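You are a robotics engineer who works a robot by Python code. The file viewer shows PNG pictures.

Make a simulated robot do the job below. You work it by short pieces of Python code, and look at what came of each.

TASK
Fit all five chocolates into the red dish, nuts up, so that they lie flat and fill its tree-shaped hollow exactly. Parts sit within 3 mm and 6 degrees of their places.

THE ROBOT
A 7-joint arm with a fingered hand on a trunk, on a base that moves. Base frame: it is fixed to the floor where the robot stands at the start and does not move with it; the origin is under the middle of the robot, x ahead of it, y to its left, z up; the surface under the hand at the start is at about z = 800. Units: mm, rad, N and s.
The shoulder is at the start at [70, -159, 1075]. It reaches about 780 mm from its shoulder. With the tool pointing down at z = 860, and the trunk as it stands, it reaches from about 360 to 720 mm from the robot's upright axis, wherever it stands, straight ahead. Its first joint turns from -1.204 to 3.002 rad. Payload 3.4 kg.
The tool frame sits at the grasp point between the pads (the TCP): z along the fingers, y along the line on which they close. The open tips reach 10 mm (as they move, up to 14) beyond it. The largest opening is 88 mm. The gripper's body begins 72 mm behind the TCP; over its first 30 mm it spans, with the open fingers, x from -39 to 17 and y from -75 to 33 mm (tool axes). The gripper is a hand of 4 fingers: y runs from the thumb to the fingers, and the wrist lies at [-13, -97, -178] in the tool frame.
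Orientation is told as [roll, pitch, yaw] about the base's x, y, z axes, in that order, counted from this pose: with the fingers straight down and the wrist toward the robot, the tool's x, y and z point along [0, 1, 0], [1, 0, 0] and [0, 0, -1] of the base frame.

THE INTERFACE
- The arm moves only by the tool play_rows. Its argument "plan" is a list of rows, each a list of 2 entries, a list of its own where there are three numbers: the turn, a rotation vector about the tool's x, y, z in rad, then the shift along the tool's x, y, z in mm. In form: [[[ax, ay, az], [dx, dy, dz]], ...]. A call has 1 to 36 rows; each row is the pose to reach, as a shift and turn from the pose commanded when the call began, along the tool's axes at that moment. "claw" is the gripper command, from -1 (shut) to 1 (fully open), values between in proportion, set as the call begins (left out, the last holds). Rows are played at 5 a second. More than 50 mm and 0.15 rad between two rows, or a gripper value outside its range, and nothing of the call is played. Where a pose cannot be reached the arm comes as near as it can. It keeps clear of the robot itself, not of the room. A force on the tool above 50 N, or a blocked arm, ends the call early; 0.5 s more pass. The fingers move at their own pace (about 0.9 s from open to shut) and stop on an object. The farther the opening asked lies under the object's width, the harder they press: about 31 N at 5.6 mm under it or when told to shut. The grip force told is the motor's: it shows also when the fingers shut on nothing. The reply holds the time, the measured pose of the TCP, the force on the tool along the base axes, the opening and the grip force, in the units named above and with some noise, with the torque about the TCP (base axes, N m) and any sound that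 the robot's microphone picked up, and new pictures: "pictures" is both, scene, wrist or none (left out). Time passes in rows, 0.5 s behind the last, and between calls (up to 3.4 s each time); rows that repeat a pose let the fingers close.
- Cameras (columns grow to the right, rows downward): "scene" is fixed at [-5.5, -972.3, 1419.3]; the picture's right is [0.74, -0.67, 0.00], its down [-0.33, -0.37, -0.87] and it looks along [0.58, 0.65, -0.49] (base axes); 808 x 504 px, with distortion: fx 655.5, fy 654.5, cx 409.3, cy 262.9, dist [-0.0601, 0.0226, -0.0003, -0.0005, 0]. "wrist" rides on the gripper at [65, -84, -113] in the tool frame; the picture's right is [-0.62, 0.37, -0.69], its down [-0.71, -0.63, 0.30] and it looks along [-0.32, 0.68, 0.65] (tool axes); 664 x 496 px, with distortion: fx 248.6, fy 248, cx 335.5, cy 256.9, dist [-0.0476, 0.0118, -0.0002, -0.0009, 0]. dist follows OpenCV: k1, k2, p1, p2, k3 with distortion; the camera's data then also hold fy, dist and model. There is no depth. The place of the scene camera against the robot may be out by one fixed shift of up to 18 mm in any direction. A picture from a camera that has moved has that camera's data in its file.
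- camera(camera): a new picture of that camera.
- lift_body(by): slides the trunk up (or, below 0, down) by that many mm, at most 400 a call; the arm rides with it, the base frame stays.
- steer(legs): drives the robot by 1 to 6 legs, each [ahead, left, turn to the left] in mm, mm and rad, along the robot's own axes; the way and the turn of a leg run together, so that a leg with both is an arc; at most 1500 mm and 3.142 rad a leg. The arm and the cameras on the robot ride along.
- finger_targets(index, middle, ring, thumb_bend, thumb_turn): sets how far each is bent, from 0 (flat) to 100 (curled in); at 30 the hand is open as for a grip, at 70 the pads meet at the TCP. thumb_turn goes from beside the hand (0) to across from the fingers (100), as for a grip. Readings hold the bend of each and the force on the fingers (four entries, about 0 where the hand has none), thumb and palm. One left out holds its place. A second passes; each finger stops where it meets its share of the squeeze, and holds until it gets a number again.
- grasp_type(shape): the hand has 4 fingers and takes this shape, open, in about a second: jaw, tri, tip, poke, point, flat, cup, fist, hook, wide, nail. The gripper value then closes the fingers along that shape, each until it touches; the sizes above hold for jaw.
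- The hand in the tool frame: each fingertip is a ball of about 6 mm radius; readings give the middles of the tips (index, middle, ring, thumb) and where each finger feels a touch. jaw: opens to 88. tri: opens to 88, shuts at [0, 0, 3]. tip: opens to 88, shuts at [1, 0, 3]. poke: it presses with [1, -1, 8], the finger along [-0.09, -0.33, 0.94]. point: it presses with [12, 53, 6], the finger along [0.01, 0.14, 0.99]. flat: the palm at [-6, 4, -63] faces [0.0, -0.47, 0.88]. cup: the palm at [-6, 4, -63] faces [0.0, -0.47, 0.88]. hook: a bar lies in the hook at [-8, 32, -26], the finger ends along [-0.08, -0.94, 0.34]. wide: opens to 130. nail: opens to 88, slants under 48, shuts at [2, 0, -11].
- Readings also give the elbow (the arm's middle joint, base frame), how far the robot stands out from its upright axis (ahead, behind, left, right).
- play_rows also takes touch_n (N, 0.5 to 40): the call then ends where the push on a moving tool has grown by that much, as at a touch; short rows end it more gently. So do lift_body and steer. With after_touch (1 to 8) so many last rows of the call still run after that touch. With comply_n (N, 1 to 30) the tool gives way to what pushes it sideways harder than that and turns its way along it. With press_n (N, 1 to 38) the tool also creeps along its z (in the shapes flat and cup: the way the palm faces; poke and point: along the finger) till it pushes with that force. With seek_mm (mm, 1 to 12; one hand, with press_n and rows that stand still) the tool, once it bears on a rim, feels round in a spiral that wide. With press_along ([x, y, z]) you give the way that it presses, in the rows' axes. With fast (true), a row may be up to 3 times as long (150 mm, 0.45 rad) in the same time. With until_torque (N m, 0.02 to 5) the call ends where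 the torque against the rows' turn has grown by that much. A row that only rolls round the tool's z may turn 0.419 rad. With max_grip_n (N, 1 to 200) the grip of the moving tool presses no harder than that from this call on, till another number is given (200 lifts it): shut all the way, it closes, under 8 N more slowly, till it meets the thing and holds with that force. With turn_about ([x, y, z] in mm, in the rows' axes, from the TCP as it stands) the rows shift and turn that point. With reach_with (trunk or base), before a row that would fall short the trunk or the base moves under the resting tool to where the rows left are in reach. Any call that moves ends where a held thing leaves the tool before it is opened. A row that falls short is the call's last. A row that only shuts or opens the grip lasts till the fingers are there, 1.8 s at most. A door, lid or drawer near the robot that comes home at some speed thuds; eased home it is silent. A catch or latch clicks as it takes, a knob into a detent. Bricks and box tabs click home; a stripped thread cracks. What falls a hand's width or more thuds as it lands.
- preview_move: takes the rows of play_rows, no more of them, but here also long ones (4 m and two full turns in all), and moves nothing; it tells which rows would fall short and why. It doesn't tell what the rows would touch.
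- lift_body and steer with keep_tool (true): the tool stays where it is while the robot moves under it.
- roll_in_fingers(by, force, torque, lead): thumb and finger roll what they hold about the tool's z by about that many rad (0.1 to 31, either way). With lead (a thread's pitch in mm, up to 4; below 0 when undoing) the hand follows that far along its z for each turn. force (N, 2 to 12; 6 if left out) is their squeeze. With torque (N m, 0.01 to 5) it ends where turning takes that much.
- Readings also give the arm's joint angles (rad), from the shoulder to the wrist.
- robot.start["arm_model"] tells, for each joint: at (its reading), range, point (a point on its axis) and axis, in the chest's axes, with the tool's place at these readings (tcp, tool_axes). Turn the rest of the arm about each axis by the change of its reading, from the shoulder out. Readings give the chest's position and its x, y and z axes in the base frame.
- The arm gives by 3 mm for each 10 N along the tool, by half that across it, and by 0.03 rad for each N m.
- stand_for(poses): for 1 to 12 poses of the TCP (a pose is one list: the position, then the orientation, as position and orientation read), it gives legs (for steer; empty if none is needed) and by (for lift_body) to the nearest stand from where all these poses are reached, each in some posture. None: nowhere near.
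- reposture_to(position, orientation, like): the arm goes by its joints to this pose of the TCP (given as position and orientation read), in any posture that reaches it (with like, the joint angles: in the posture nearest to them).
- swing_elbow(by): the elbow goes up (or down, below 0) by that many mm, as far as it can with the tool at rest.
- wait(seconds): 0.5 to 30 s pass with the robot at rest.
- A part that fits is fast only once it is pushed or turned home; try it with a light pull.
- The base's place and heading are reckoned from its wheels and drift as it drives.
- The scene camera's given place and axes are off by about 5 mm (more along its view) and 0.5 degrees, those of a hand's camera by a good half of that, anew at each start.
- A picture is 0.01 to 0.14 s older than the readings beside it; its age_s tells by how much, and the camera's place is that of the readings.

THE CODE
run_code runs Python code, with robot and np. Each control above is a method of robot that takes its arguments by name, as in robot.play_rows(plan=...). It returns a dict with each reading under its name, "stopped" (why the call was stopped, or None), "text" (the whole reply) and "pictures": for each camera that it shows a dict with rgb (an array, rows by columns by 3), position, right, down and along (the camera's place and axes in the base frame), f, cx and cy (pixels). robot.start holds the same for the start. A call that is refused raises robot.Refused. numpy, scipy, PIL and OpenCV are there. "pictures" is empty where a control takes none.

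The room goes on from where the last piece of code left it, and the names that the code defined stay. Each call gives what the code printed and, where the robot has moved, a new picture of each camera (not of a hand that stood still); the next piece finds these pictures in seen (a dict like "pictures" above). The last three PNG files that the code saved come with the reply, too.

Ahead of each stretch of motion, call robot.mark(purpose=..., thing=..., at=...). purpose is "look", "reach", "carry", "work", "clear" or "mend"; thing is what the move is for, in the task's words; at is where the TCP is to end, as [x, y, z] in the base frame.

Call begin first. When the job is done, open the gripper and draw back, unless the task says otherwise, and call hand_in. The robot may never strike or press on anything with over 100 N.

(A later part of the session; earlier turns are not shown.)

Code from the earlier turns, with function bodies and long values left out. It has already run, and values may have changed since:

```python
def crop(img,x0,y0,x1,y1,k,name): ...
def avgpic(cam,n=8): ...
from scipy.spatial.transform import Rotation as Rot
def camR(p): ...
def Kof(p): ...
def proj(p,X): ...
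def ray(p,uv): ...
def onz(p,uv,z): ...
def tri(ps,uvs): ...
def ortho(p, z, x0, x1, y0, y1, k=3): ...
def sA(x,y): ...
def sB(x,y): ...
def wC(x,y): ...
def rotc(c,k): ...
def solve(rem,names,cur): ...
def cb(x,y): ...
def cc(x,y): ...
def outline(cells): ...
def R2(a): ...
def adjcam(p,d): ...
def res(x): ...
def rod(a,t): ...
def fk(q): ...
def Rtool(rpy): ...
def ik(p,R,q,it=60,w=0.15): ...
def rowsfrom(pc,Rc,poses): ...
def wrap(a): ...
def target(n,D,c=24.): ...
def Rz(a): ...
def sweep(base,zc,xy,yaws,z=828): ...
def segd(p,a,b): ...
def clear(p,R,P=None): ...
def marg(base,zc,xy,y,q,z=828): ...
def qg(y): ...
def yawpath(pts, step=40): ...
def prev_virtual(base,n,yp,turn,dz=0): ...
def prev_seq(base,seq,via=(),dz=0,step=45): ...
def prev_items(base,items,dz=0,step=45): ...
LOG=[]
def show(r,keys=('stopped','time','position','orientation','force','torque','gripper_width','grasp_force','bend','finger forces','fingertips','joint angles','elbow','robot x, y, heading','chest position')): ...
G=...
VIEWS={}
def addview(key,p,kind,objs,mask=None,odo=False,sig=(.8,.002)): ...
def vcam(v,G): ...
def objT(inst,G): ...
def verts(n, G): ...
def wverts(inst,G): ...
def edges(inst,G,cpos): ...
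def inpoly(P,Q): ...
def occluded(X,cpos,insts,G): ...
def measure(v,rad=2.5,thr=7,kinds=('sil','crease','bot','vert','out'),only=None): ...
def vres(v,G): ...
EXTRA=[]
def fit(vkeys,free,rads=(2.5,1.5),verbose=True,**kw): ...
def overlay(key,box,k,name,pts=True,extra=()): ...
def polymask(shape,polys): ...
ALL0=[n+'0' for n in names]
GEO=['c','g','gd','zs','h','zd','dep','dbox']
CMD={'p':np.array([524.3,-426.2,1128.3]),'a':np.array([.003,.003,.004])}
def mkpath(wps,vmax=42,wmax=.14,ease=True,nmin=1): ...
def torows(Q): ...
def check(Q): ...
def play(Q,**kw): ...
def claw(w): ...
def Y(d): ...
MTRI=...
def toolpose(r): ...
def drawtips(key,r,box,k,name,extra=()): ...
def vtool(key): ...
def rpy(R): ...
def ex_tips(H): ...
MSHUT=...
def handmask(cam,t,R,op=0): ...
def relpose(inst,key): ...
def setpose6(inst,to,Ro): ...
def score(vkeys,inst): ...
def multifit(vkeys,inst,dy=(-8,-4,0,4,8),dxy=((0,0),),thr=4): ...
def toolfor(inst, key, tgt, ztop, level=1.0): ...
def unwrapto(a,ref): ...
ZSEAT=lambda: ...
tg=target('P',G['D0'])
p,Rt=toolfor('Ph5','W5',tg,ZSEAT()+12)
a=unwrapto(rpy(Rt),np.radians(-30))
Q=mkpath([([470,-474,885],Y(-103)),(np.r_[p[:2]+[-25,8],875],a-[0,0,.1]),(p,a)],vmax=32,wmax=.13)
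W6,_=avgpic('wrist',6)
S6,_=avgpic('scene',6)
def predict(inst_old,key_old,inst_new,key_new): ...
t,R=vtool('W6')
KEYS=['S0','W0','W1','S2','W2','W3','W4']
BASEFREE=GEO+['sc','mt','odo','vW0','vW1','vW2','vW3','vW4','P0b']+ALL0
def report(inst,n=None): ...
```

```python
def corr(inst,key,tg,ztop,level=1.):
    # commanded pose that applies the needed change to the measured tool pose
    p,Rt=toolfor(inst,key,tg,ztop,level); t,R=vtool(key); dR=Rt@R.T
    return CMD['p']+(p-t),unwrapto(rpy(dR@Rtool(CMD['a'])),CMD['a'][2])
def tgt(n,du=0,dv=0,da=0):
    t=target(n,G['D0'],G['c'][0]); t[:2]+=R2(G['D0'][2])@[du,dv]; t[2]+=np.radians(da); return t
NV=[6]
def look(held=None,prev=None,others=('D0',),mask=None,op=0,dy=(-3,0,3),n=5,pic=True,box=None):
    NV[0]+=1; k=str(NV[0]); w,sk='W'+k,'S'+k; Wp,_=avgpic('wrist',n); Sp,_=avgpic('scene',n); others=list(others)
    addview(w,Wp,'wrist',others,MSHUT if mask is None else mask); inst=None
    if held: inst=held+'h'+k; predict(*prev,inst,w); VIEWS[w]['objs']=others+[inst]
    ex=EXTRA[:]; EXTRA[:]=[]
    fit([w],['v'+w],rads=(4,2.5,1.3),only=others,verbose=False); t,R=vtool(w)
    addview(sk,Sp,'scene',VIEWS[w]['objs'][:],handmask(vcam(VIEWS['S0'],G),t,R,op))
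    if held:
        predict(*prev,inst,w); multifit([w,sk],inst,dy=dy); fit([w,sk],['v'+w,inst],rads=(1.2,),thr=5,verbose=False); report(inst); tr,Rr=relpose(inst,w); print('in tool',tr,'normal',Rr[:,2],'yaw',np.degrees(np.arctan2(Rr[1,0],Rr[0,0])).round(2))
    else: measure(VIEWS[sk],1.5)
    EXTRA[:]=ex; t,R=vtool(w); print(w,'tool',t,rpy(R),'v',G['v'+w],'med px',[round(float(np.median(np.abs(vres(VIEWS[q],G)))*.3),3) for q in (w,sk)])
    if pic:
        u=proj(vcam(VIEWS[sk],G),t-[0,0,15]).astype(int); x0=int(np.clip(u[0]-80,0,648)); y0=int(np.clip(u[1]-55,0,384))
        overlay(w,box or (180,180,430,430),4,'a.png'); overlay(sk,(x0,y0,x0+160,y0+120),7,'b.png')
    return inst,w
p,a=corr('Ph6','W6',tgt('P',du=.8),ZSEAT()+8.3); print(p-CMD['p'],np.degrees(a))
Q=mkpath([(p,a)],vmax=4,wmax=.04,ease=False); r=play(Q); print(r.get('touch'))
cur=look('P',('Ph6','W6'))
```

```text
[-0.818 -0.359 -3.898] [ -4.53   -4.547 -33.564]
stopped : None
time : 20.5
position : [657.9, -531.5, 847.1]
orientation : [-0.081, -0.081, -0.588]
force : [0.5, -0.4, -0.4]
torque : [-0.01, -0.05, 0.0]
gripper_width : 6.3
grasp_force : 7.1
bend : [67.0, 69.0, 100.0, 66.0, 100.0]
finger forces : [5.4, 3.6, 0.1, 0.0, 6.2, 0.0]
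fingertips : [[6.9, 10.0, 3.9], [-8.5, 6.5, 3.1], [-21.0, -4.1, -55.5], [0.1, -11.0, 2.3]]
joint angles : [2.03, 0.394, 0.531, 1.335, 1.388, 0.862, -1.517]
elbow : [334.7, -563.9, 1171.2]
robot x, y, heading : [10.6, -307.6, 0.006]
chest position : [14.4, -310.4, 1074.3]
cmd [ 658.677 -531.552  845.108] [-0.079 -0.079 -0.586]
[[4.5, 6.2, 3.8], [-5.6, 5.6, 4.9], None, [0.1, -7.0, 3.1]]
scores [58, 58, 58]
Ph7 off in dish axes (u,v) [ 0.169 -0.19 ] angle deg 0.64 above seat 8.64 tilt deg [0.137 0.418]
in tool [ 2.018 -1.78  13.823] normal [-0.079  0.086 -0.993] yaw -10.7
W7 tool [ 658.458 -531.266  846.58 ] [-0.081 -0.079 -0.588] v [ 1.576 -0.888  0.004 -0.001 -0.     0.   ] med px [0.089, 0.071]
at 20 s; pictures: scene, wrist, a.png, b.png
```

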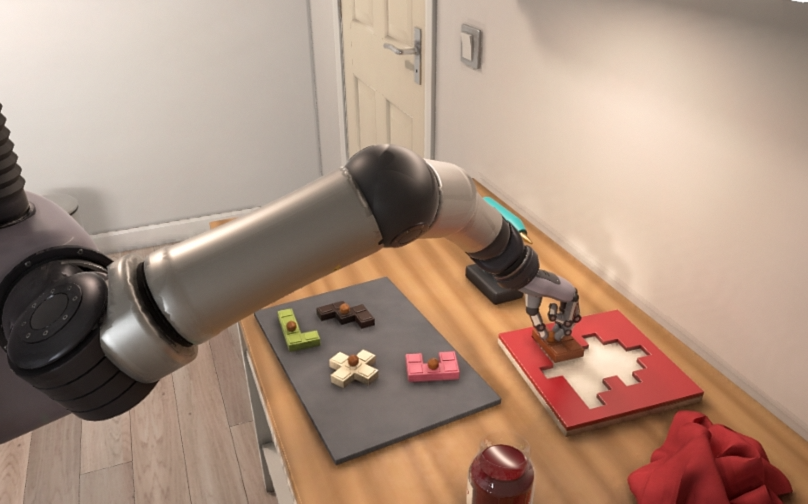

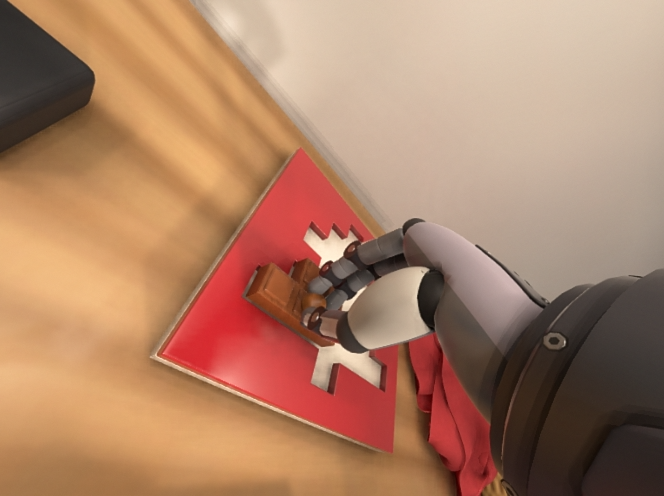

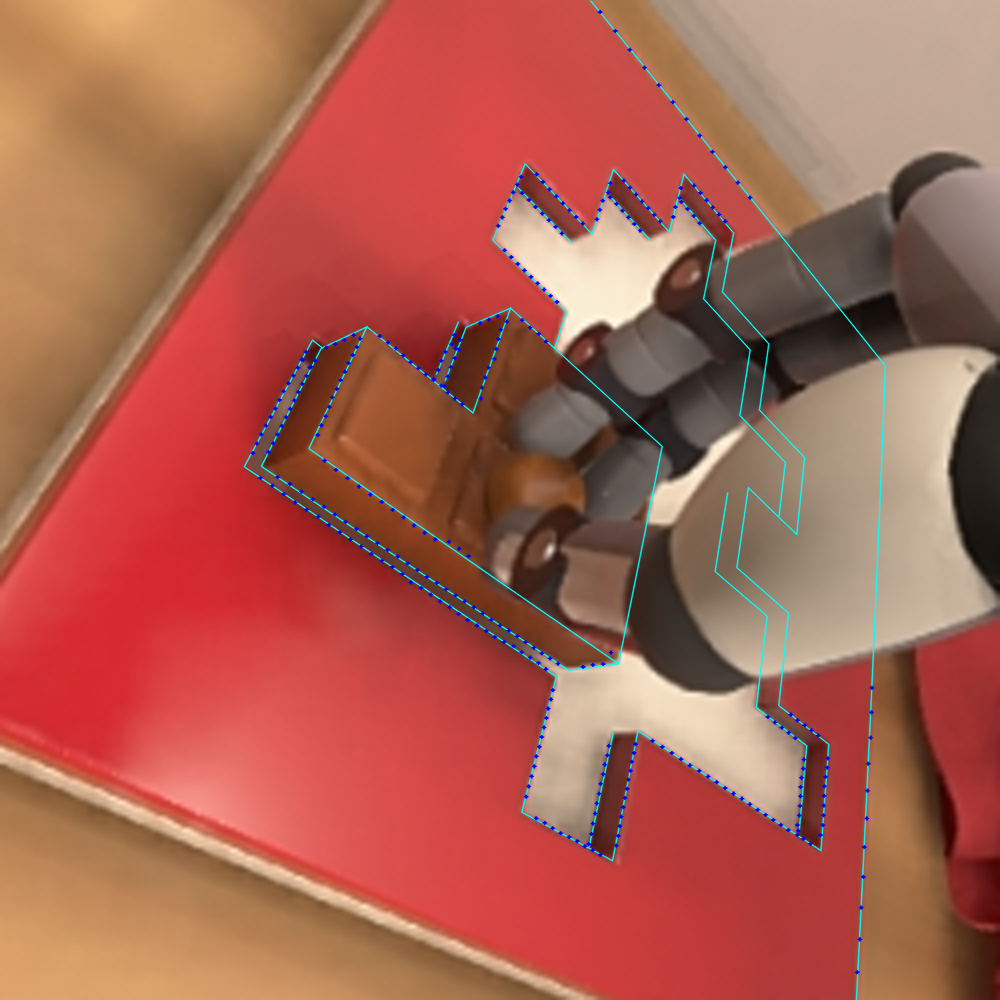

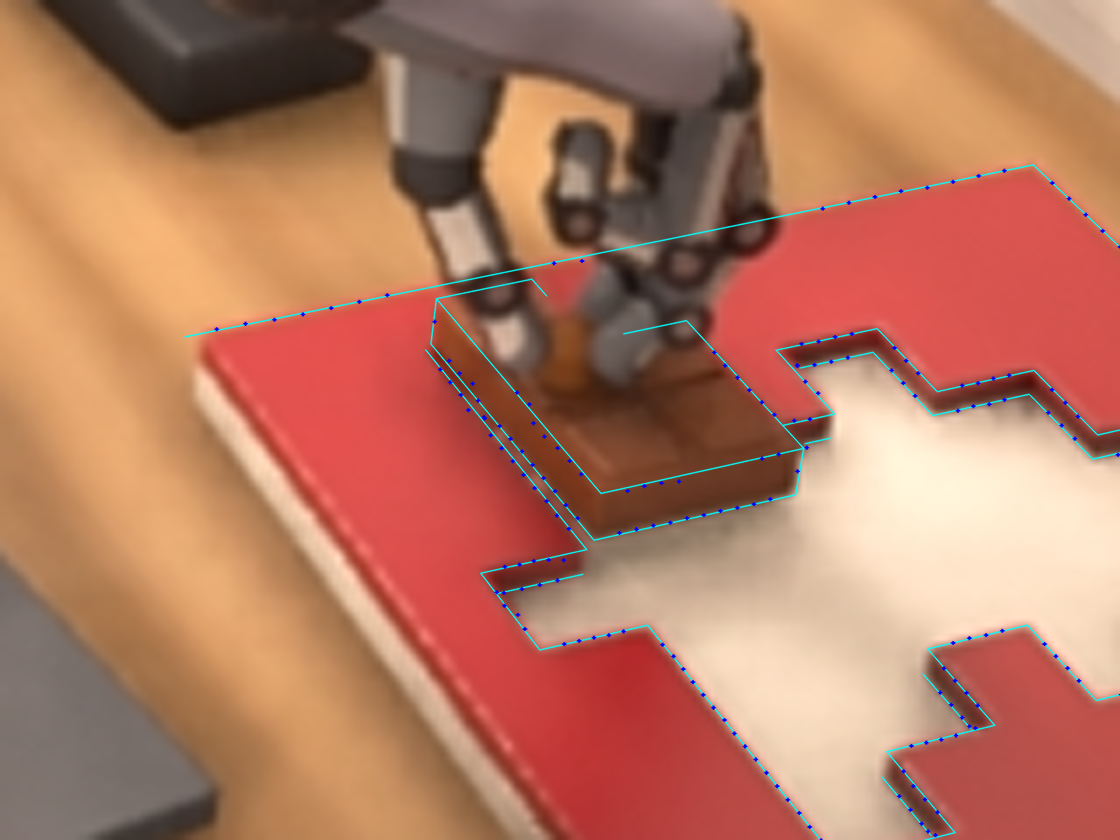

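```python
def insert(cur,tg,z_align,extra=.8,touch=3):
    p1,a1=corr(*cur,tg,ZSEAT()+z_align); p2=p1-[0,0,z_align+extra]; n=int(np.ceil((z_align+extra)/2.5))
    Q=np.array([np.r_[p1,a1]]+[np.r_[p1+(p2-p1)*(i+1)/n,a1] for i in range(n)]); 
    r=robot.play_rows(plan=torows(Q),touch_n=touch); CMD['a']=a1.copy()
    if r['stopped'] is None: CMD['p']=p2
    else: CMD['p']=np.r_[p2[:2],r['position'][2]-1]
    show(r); print(r.get('touch'),'cmd',CMD['p']); return r
r=insert(cur,tgt('P',du=0),7.6)
cur=look('P',cur)
```

```text
stopped : None
time : 21.9
position : [658.7, -532.9, 837.5]
orientation : [-0.08, -0.086, -0.596]
force : [0.3, -0.3, -0.8]
torque : [-0.04, 0.02, -0.03]
gripper_width : 6.3
grasp_force : 7.1
bend : [67.0, 69.0, 100.0, 66.0, 100.0]
finger forces : [5.3, 3.6, 0.0, 0.0, 6.2, 0.0]
fingertips : [[6.9, 10.0, 3.9], [-8.5, 6.5, 3.1], [-21.0, -4.1, -55.5], [0.1, -11.0, 2.3]]
joint angles : [2.009, 0.384, 0.525, 1.325, 1.372, 0.859, -1.487]
elbow : [331.4, -560.3, 1165.0]
robot x, y, heading : [10.6, -307.6, 0.006]
chest position : [14.5, -310.4, 1074.3]
[[5.7, 6.2, 3.8], [-4.9, 4.8, 5.2], None, [-0.5, -7.4, 2.6]] cmd [ 658.805 -531.439  835.675]
scores [52, 52, 53]
Ph8 off in dish axes (u,v) [-0.4    0.558] angle deg 0.26 above seat 0.42 tilt deg [ 0.65  -0.736]
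in tool [ 2.231 -2.128 13.828] normal [-0.097  0.082 -0.992] yaw -10.71
W8 tool [ 659.449 -531.359  838.419] [-0.081 -0.086 -0.596] v [ 0.796  0.695  0.593 -0.001  0.001 -0.001] med px [0.1, 0.062]
at 22 s; pictures: scene, wrist, a.png, b.png
```

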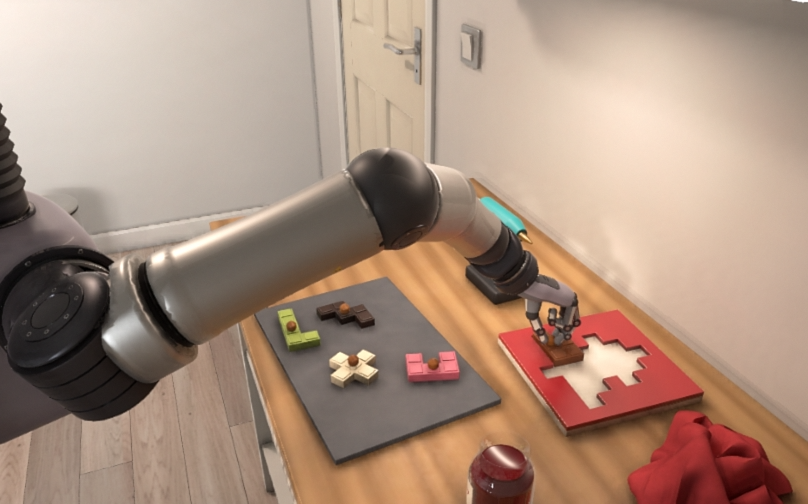

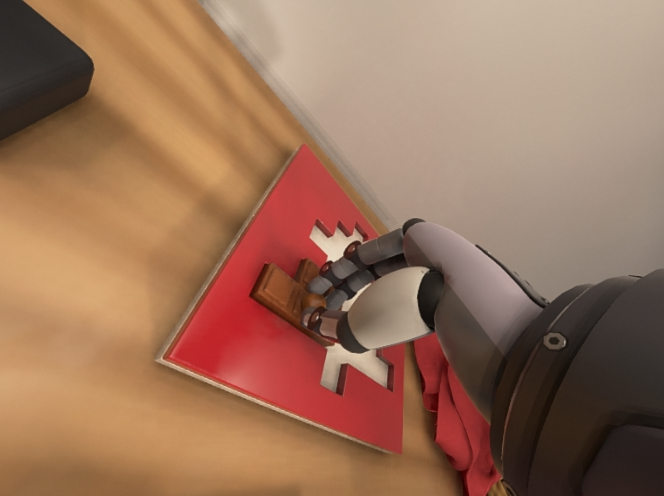

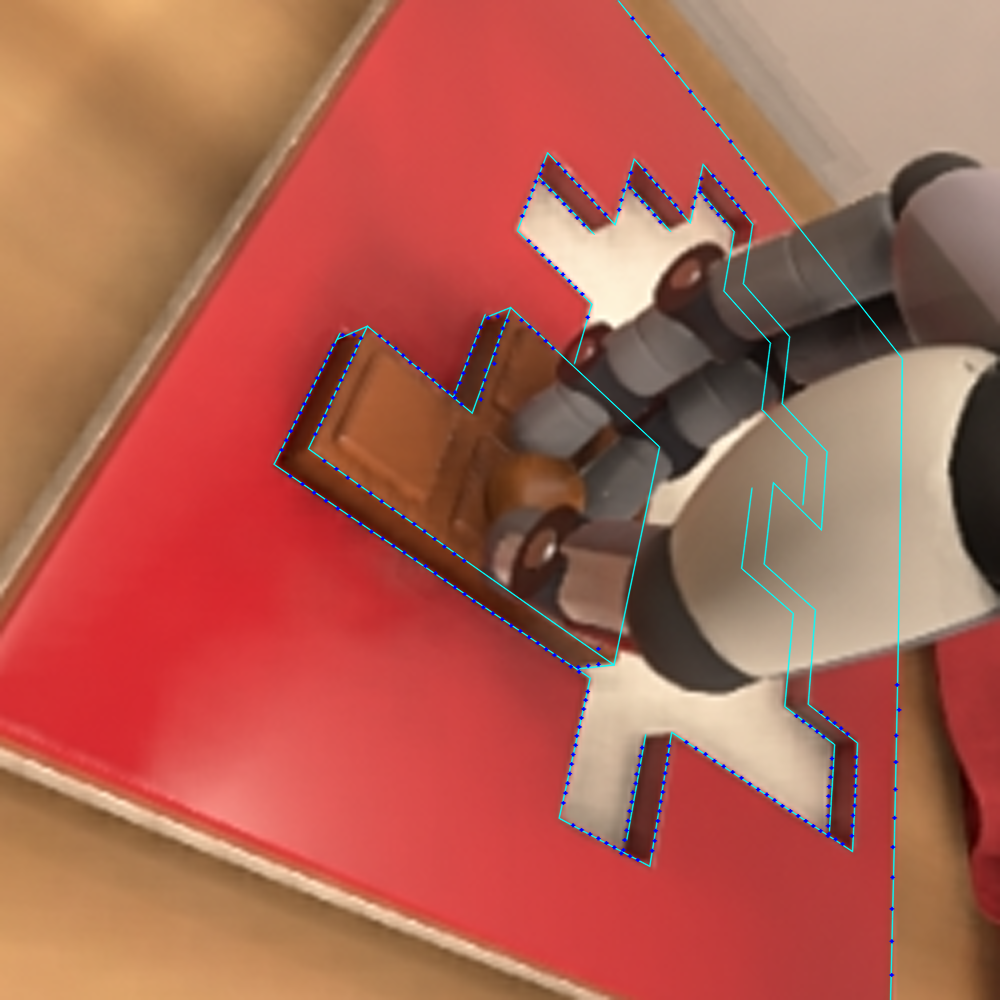

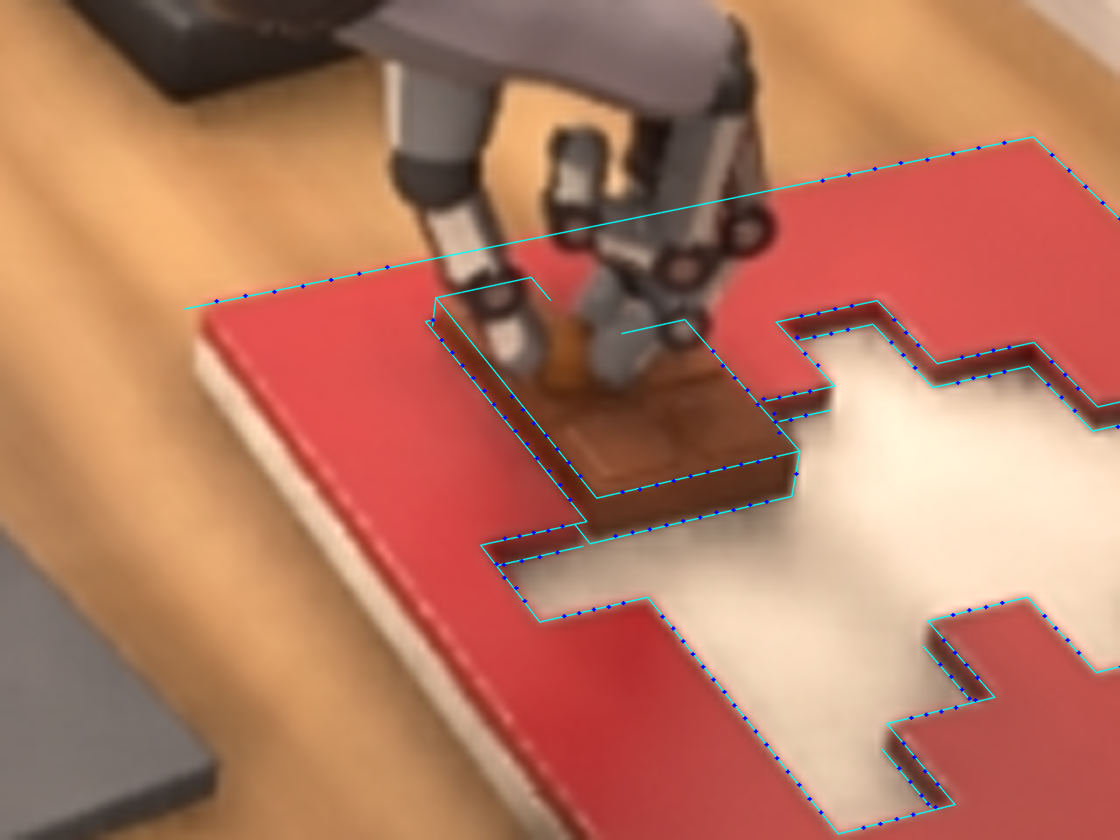

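```python
ZTOP=lambda: G['zs'][0]+G['h'][0]
print(ZTOP(),ZSEAT(),G['W0'])
for y in (-15,-20,-25,-30): print(y,clear(np.r_[tgt('W')[:2],837],Rtool(Y(y)))['gun'])
def release_rows(): return np.array([np.r_[CMD['p'],CMD['a']]]*2)
p0=CMD['p'].copy(); a0=CMD['a'].copy(); pk=G['W0'][:2]
Qm=mkpath([(p0+[0,0,22],a0),(p0+[-45,25,48],a0*[.5,.5,.7]),([490,-410,885],Y(10)),(np.r_[pk+[-2,-22],872],Y(68)),(np.r_[pk,853],Y(79))],vmax=36,wmax=.135)
Q=np.r_[release_rows(),Qm]
ok=check(Q)
# also preview what follows
Q2=[(np.r_[pk,836],Y(79)),(np.r_[pk,885],Y(70)),([590,-420,890],Y(30)),(np.r_[tgt('W')[:2],885],Y(-20)),(np.r_[tgt('W')[:2],836],Y(-20))]
print(robot.preview_move(plan=torows(np.r_[Q,[np.r_[p,a] for p,a in Q2]]))['text'][:200])
```

```text
823.6777103450173 823.9062805886942 [ 484.89  -263.358   -1.82 ]
-15 67.90982935291439
-20 58.88163140716286
-25 49.834854983439584
-30 40.84400817784798
rows 21 clearance {'gun': 60, 'jar': 179, 'cloth': 159, 'wall': 147}
every row is in reach
every row is in reach
fingertips at the last pose, as now bent (base frame): [[703.0, -568.0, 835.0], [696.0, -582.0, 835.0], [682.0, -590.0, 893.0], [682.0, -568.0, 836.0]]
at 22 s; pictures: scene, wrist
```

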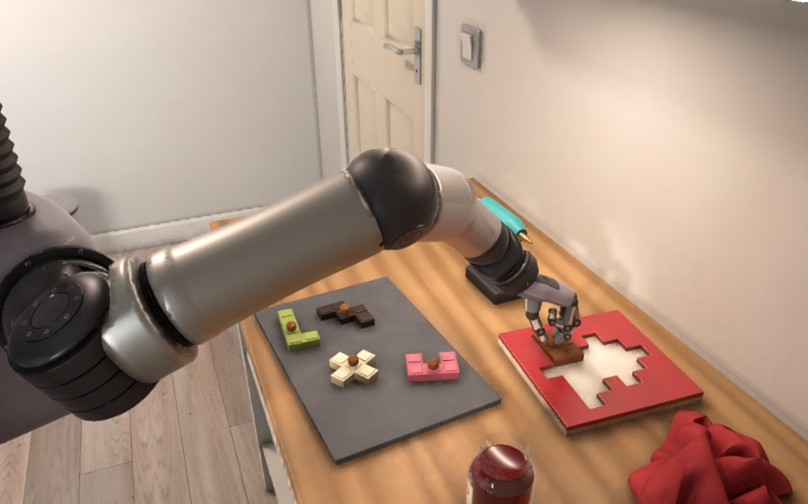

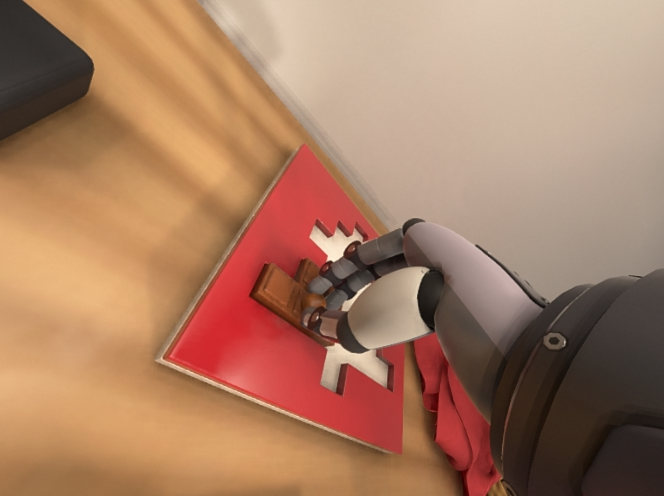

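```python
def letgo(thing,rise=24,w=30):
    p0=CMD['p'].copy(); a0=CMD['a'].copy()
    robot.mark(purpose='clear',thing=thing,at=(p0+[0,0,rise]).round(1).tolist())
    Q=np.array([np.r_[p0+[0,0,z*rise],a0] for z in (0,0,0,.2,.6,1)]); return play(Q,claw=claw(w))
r=letgo('milk-brown P-shaped chocolate')
p0=CMD['p'].copy(); a0=CMD['a'].copy()
robot.mark(purpose='reach',thing='dark W-shaped chocolate',at=[*pk.round(1).tolist(),836])
Q=mkpath([(p0+[-45,25,22],a0*[.5,.5,.7]),([490,-410,885],Y(10)),(np.r_[pk+[-2,-22],872],Y(64)),(np.r_[pk,853],Y(74))],vmax=36,wmax=.135)
assert check(Q); r=play(Q)
G['Pd']=tgt('P')
cur=look(None,others=['W0','L0','X0','U0'],mask=MTRI,op=12,box=(0,100,430,496))
S=VIEWS['S'+str(NV[0])]; S['objs']=['D0','Pd']; S['mask']=None; fit([S['key']],['Pd'],rads=(2,1.3)); report('Pd'); overlay(S['key'],(490,300,710,440),6,'c.png')
```

```text
stopped : None
time : 24.7
position : [658.6, -531.0, 860.6]
orientation : [-0.08, -0.086, -0.596]
force : [0.0, 0.3, -0.1]
torque : [0.04, -0.02, 0.02]
gripper_width : 28.9
grasp_force : 0.0
bend : [56.0, 56.0, 95.0, 57.0, 100.0]
finger forces : [0.1, 0.0, 0.0, 0.1, 0.1, 0.0]
fingertips : [[6.7, 21.1, 3.7], [-7.7, 21.3, 2.8], [-20.5, -6.5, -46.6], [-0.1, -21.7, 2.6]]
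joint angles : [2.058, 0.398, 0.536, 1.34, 1.405, 0.883, -1.532]
elbow : [331.1, -565.3, 1174.1]
robot x, y, heading : [10.6, -307.6, 0.006]
chest position : [14.3, -310.3, 1074.3]
cmd [ 658.805 -531.439  859.675] [-0.077 -0.087 -0.597]
rows 17 clearance {'gun': 72, 'jar': 178, 'cloth': 172, 'wall': 157}
every row is in reach
stopped : None
time : 29.4
position : [485.5, -262.2, 855.2]
orientation : [-0.003, -0.001, 1.29]
force : [0.7, 0.8, 0.2]
torque : [-0.03, 0.01, 0.03]
gripper_width : 28.9
grasp_force : 0.0
bend : [56.0, 56.0, 95.0, 57.0, 100.0]
finger forces : [0.0, 0.1, 0.0, 0.1, 0.0, 0.0]
fingertips : [[6.7, 21.1, 3.7], [-7.7, 21.3, 2.8], [-20.5, -6.5, -46.6], [-0.1, -21.7, 2.6]]
joint angles : [2.367, -0.035, 0.318, 1.789, 0.97, -0.438, -1.929]
elbow : [301.3, -449.0, 1254.4]
robot x, y, heading : [10.6, -307.6, 0.006]
chest position : [14.7, -308.9, 1073.1]
cmd [ 484.89  -263.358  853.   ] [0.    0.    1.292]
W9 tool [ 486.42  -260.187  854.796] [-0.005 -0.002  1.288] v [ 1.21  -1.126 -0.809  0.002 -0.003 -0.003] med px [0.12, 0.119]
Pd [ 658.773 -530.17     1.156] +- [0.331 0.389 0.015]
S9 {'D0': 222, 'Pd': 51} med px 0.062
Pd off in dish axes (u,v) [0.033 0.167] angle deg -0.12
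at 29 s; pictures: scene, wrist, a.png, b.png, c.png
```

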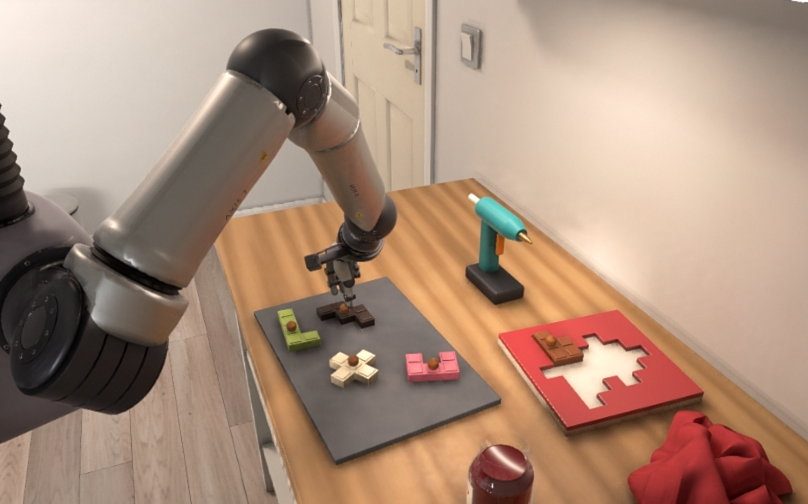

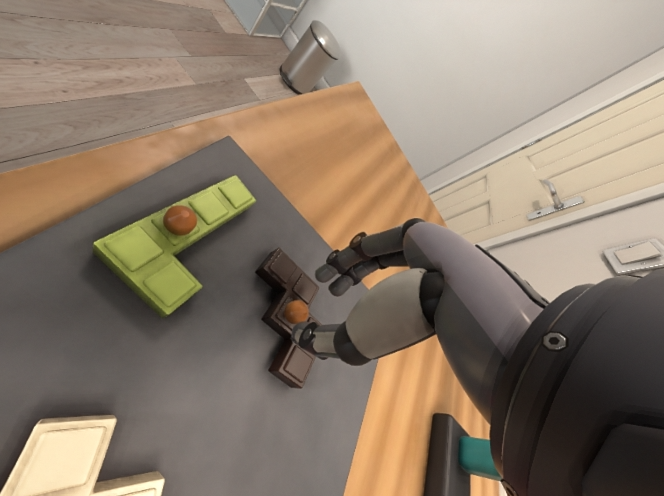

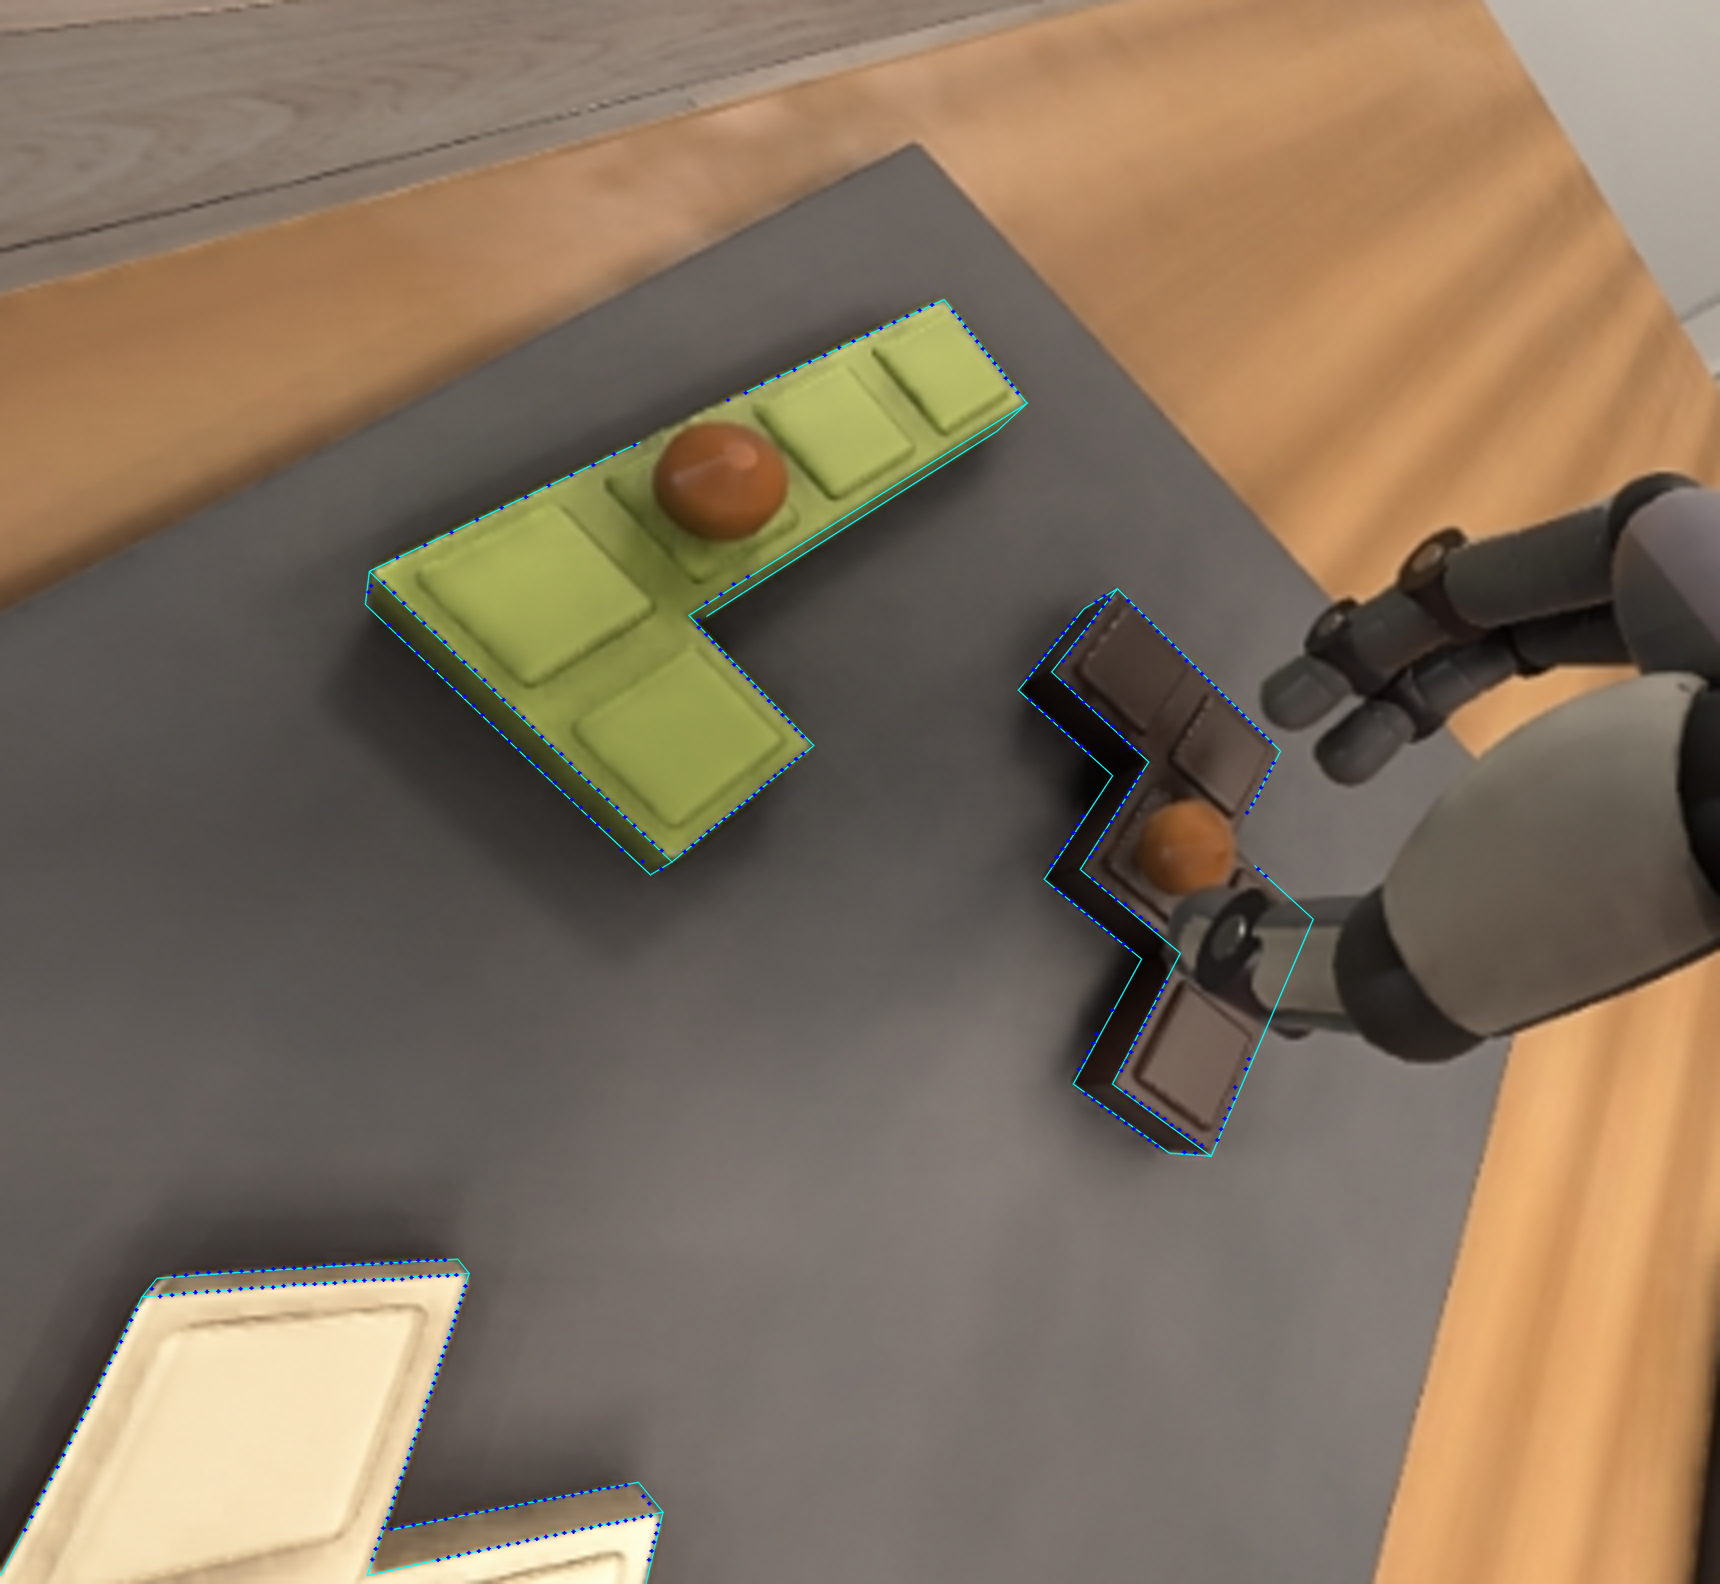

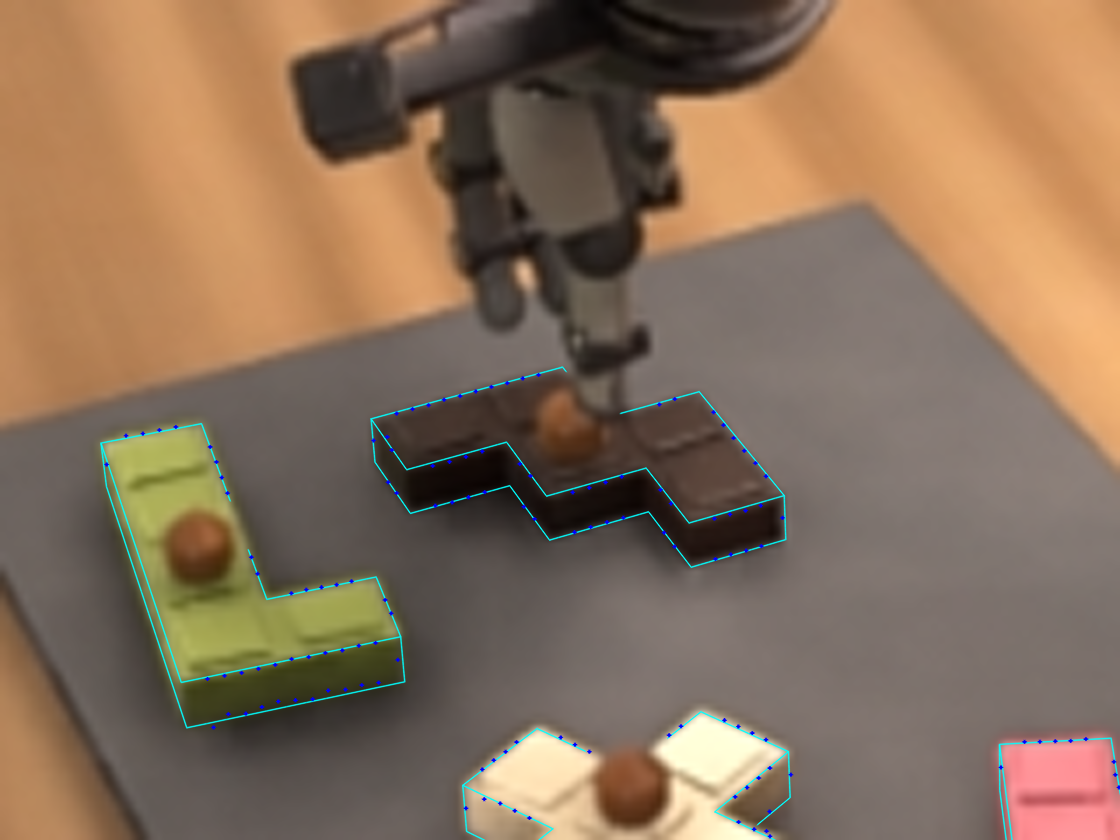

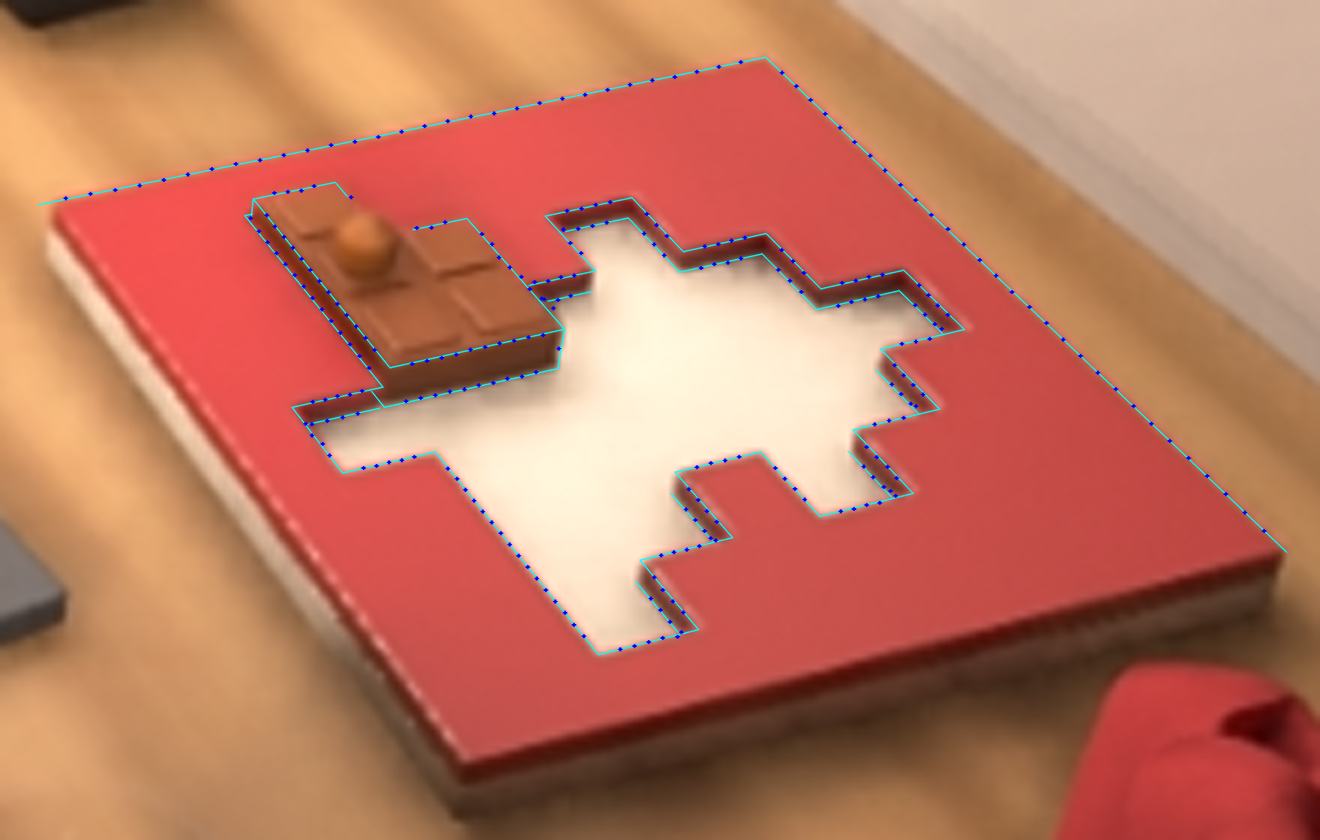

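```python
KEYS+=['W6','S6','W9']; BASEFREE+=['vW6','Ph6','vW9']
fit(KEYS,BASEFREE,rads=(1.3,),verbose=False,thr=5)
print({k:G[k] for k in GEO+['sc','mt','vW9','D0','W0']})
def grasp(inst,key,off=(.6,-.4),h=12.6,grip=10):
    t,R=vtool(key); goal=np.r_[G[inst][:2],ZTOP()+h]-R@np.r_[off,0]; d=goal-t; print('move',d)
    p0=CMD['p'].copy(); a=CMD['a'].copy()
    Q=np.array([np.r_[p0+d*[min(1,f*2),min(1,f*2),f],a] for f in (.25,.55,.85,1)])
    r=play(Q,touch_n=3)
    if r['stopped']: CMD['a']=a; return r
    r=play(np.array([np.r_[CMD['p'],a]]*4),claw=-1,max_grip_n=grip); print(r.get('touch')); return r
pk=G['W0'][:2]
Q2=[(np.r_[pk,836],Y(74)),(np.r_[pk,885],Y(66)),([590,-420,890],Y(25)),(np.r_[tgt('W')[:2],885],Y(-25)),(np.r_[tgt('W')[:2],836],Y(-25))]
txt=robot.preview_move(plan=torows(np.array([np.r_[p,a] for p,a in Q2])))['text']; print(txt[:200]); assert txt.startswith('every')
r=grasp('W0','W9')
```

```text
{'c': array([23.948]), 'g': array([0.502]), 'gd': array([0.55]), 'zs': array([811.757]), 'h': array([11.964]), 'zd': array([818.419]), 'dep': array([6.364]), 'dbox': array([-104.827,  104.905,  -35.951,  176.739]), 'sc': array([  4.031,   1.692, -13.86 ,  -0.004,   0.007,   0.01 ]), 'mt': array([ 1.311, -0.27 , -4.014,  0.001,  0.004,  0.001]), 'vW9': array([ 0.668, -0.57 , -0.523,  0.001, -0.003, -0.002]), 'D0': array([ 617.371, -563.975,   -1.982]), 'W0': array([ 484.468, -262.909,   -1.816])}
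every row is in reach
fingertips at the last pose, as now bent (base frame): [[715.0, -574.0, 834.0], [709.0, -586.0, 835.0], [678.0, -588.0, 885.0], [673.0, -562.0, 835.0]]
move [ -0.554  -3.117 -18.66 ]
stopped : None
time : 30.7
position : [485.7, -265.7, 834.9]
orientation : [-0.002, -0.001, 1.288]
force : [-0.2, 0.7, -0.5]
torque : [0.05, -0.01, 0.02]
gripper_width : 28.9
grasp_force : 0.1
bend : [56.0, 56.0, 95.0, 57.0, 100.0]
finger forces : [0.3, 0.0, 0.0, 0.0, 0.1, 0.1]
fingertips : [[6.7, 21.1, 3.7], [-7.7, 21.3, 2.8], [-20.5, -6.5, -46.6], [-0.1, -21.7, 2.6]]
joint angles : [2.304, -0.002, 0.33, 1.782, 0.97, -0.393, -1.979]
elbow : [309.7, -458.3, 1241.3]
robot x, y, heading : [10.6, -307.6, 0.006]
chest position : [14.8, -309.0, 1073.1]
cmd [ 484.336 -266.475  834.34 ] [0.    0.    1.292]
stopped : None
time : 32.8
position : [485.5, -265.7, 834.9]
orientation : [-0.002, -0.001, 1.288]
force : [0.5, -0.8, -0.3]
torque : [0.0, 0.0, -0.02]
gripper_width : 7.1
grasp_force : 7.4
bend : [66.0, 69.0, 99.0, 66.0, 100.0]
finger forces : [4.5, 2.8, 0.1, 0.0, 6.5, 0.0]
fingertips : [[7.2, 8.7, 3.9], [-6.6, 7.2, 2.0], [-20.4, -5.9, -51.7], [1.1, -11.2, 1.2]]
joint angles : [2.304, -0.002, 0.332, 1.782, 0.97, -0.393, -1.979]
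elbow : [309.7, -458.3, 1241.3]
robot x, y, heading : [10.6, -307.7, 0.006]
chest position : [14.7, -309.0, 1073.1]
cmd [ 484.336 -266.475  834.34 ] [0.    0.    1.292]
[[5.3, 6.0, 4.0], [-4.5, 3.9, 3.6], None, [1.0, -7.2, 2.5]]
at 33 s; pictures: scene, wrist
```

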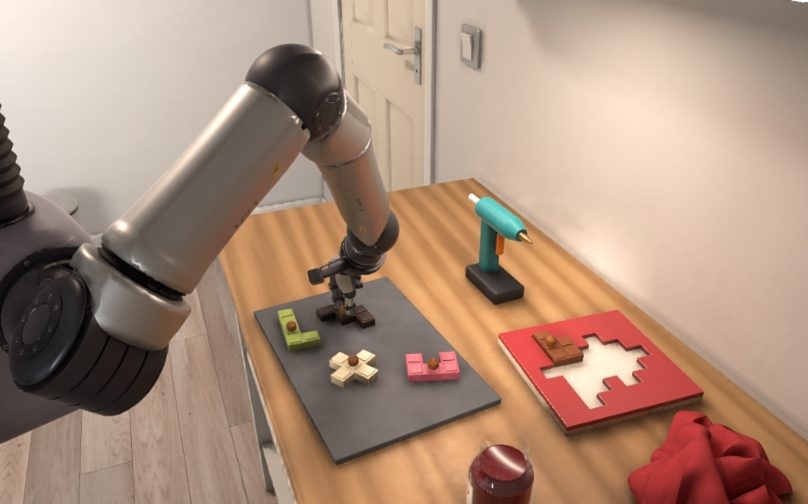

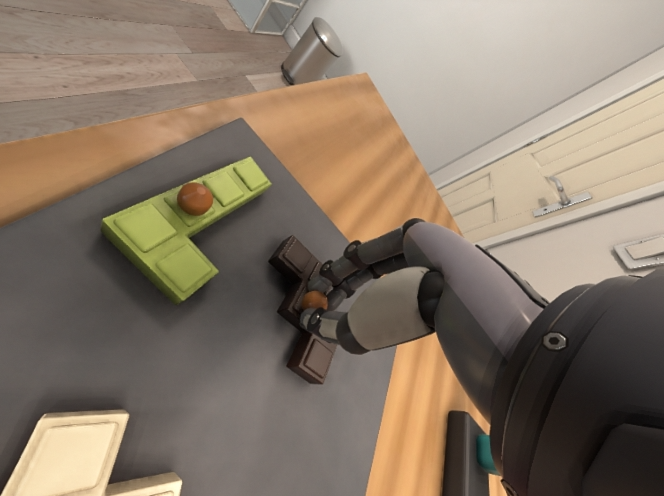

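```python
_predict=predict
def predict(inst_old,key_old,inst_new,key_new):
    if key_old is None: G[inst_new]=np.r_[G[inst_old],ZTOP(),0,0]
    else: _predict(inst_old,key_old,inst_new,key_new)
cur=look('W',('W0',None),others=['L0','X0','U0'],dy=(-7,-3.5,0,3.5,7))
print(G[cur[0]]-np.r_[G['W0'],ZTOP(),0,0])
```

```text
scores [36, 86, 87, 78, 75]
Wh10 off in dish axes (u,v) [-196.314 -313.335] angle deg 101.42 above seat 0.99 tilt deg [-0.527  2.275]
in tool [ 1.541 -1.1   12.309] normal [-0.035  0.019 -0.999] yaw -94.19
W10 tool [ 485.982 -264.859  837.321] [0.    0.001 1.286] v [ 0.733  0.9    2.991  0.     0.001 -0.003] med px [0.14, 0.135]
[-0.28  -2.577  0.033  1.293 -0.009  0.04 ]
at 33 s; pictures: a.png, b.png
```

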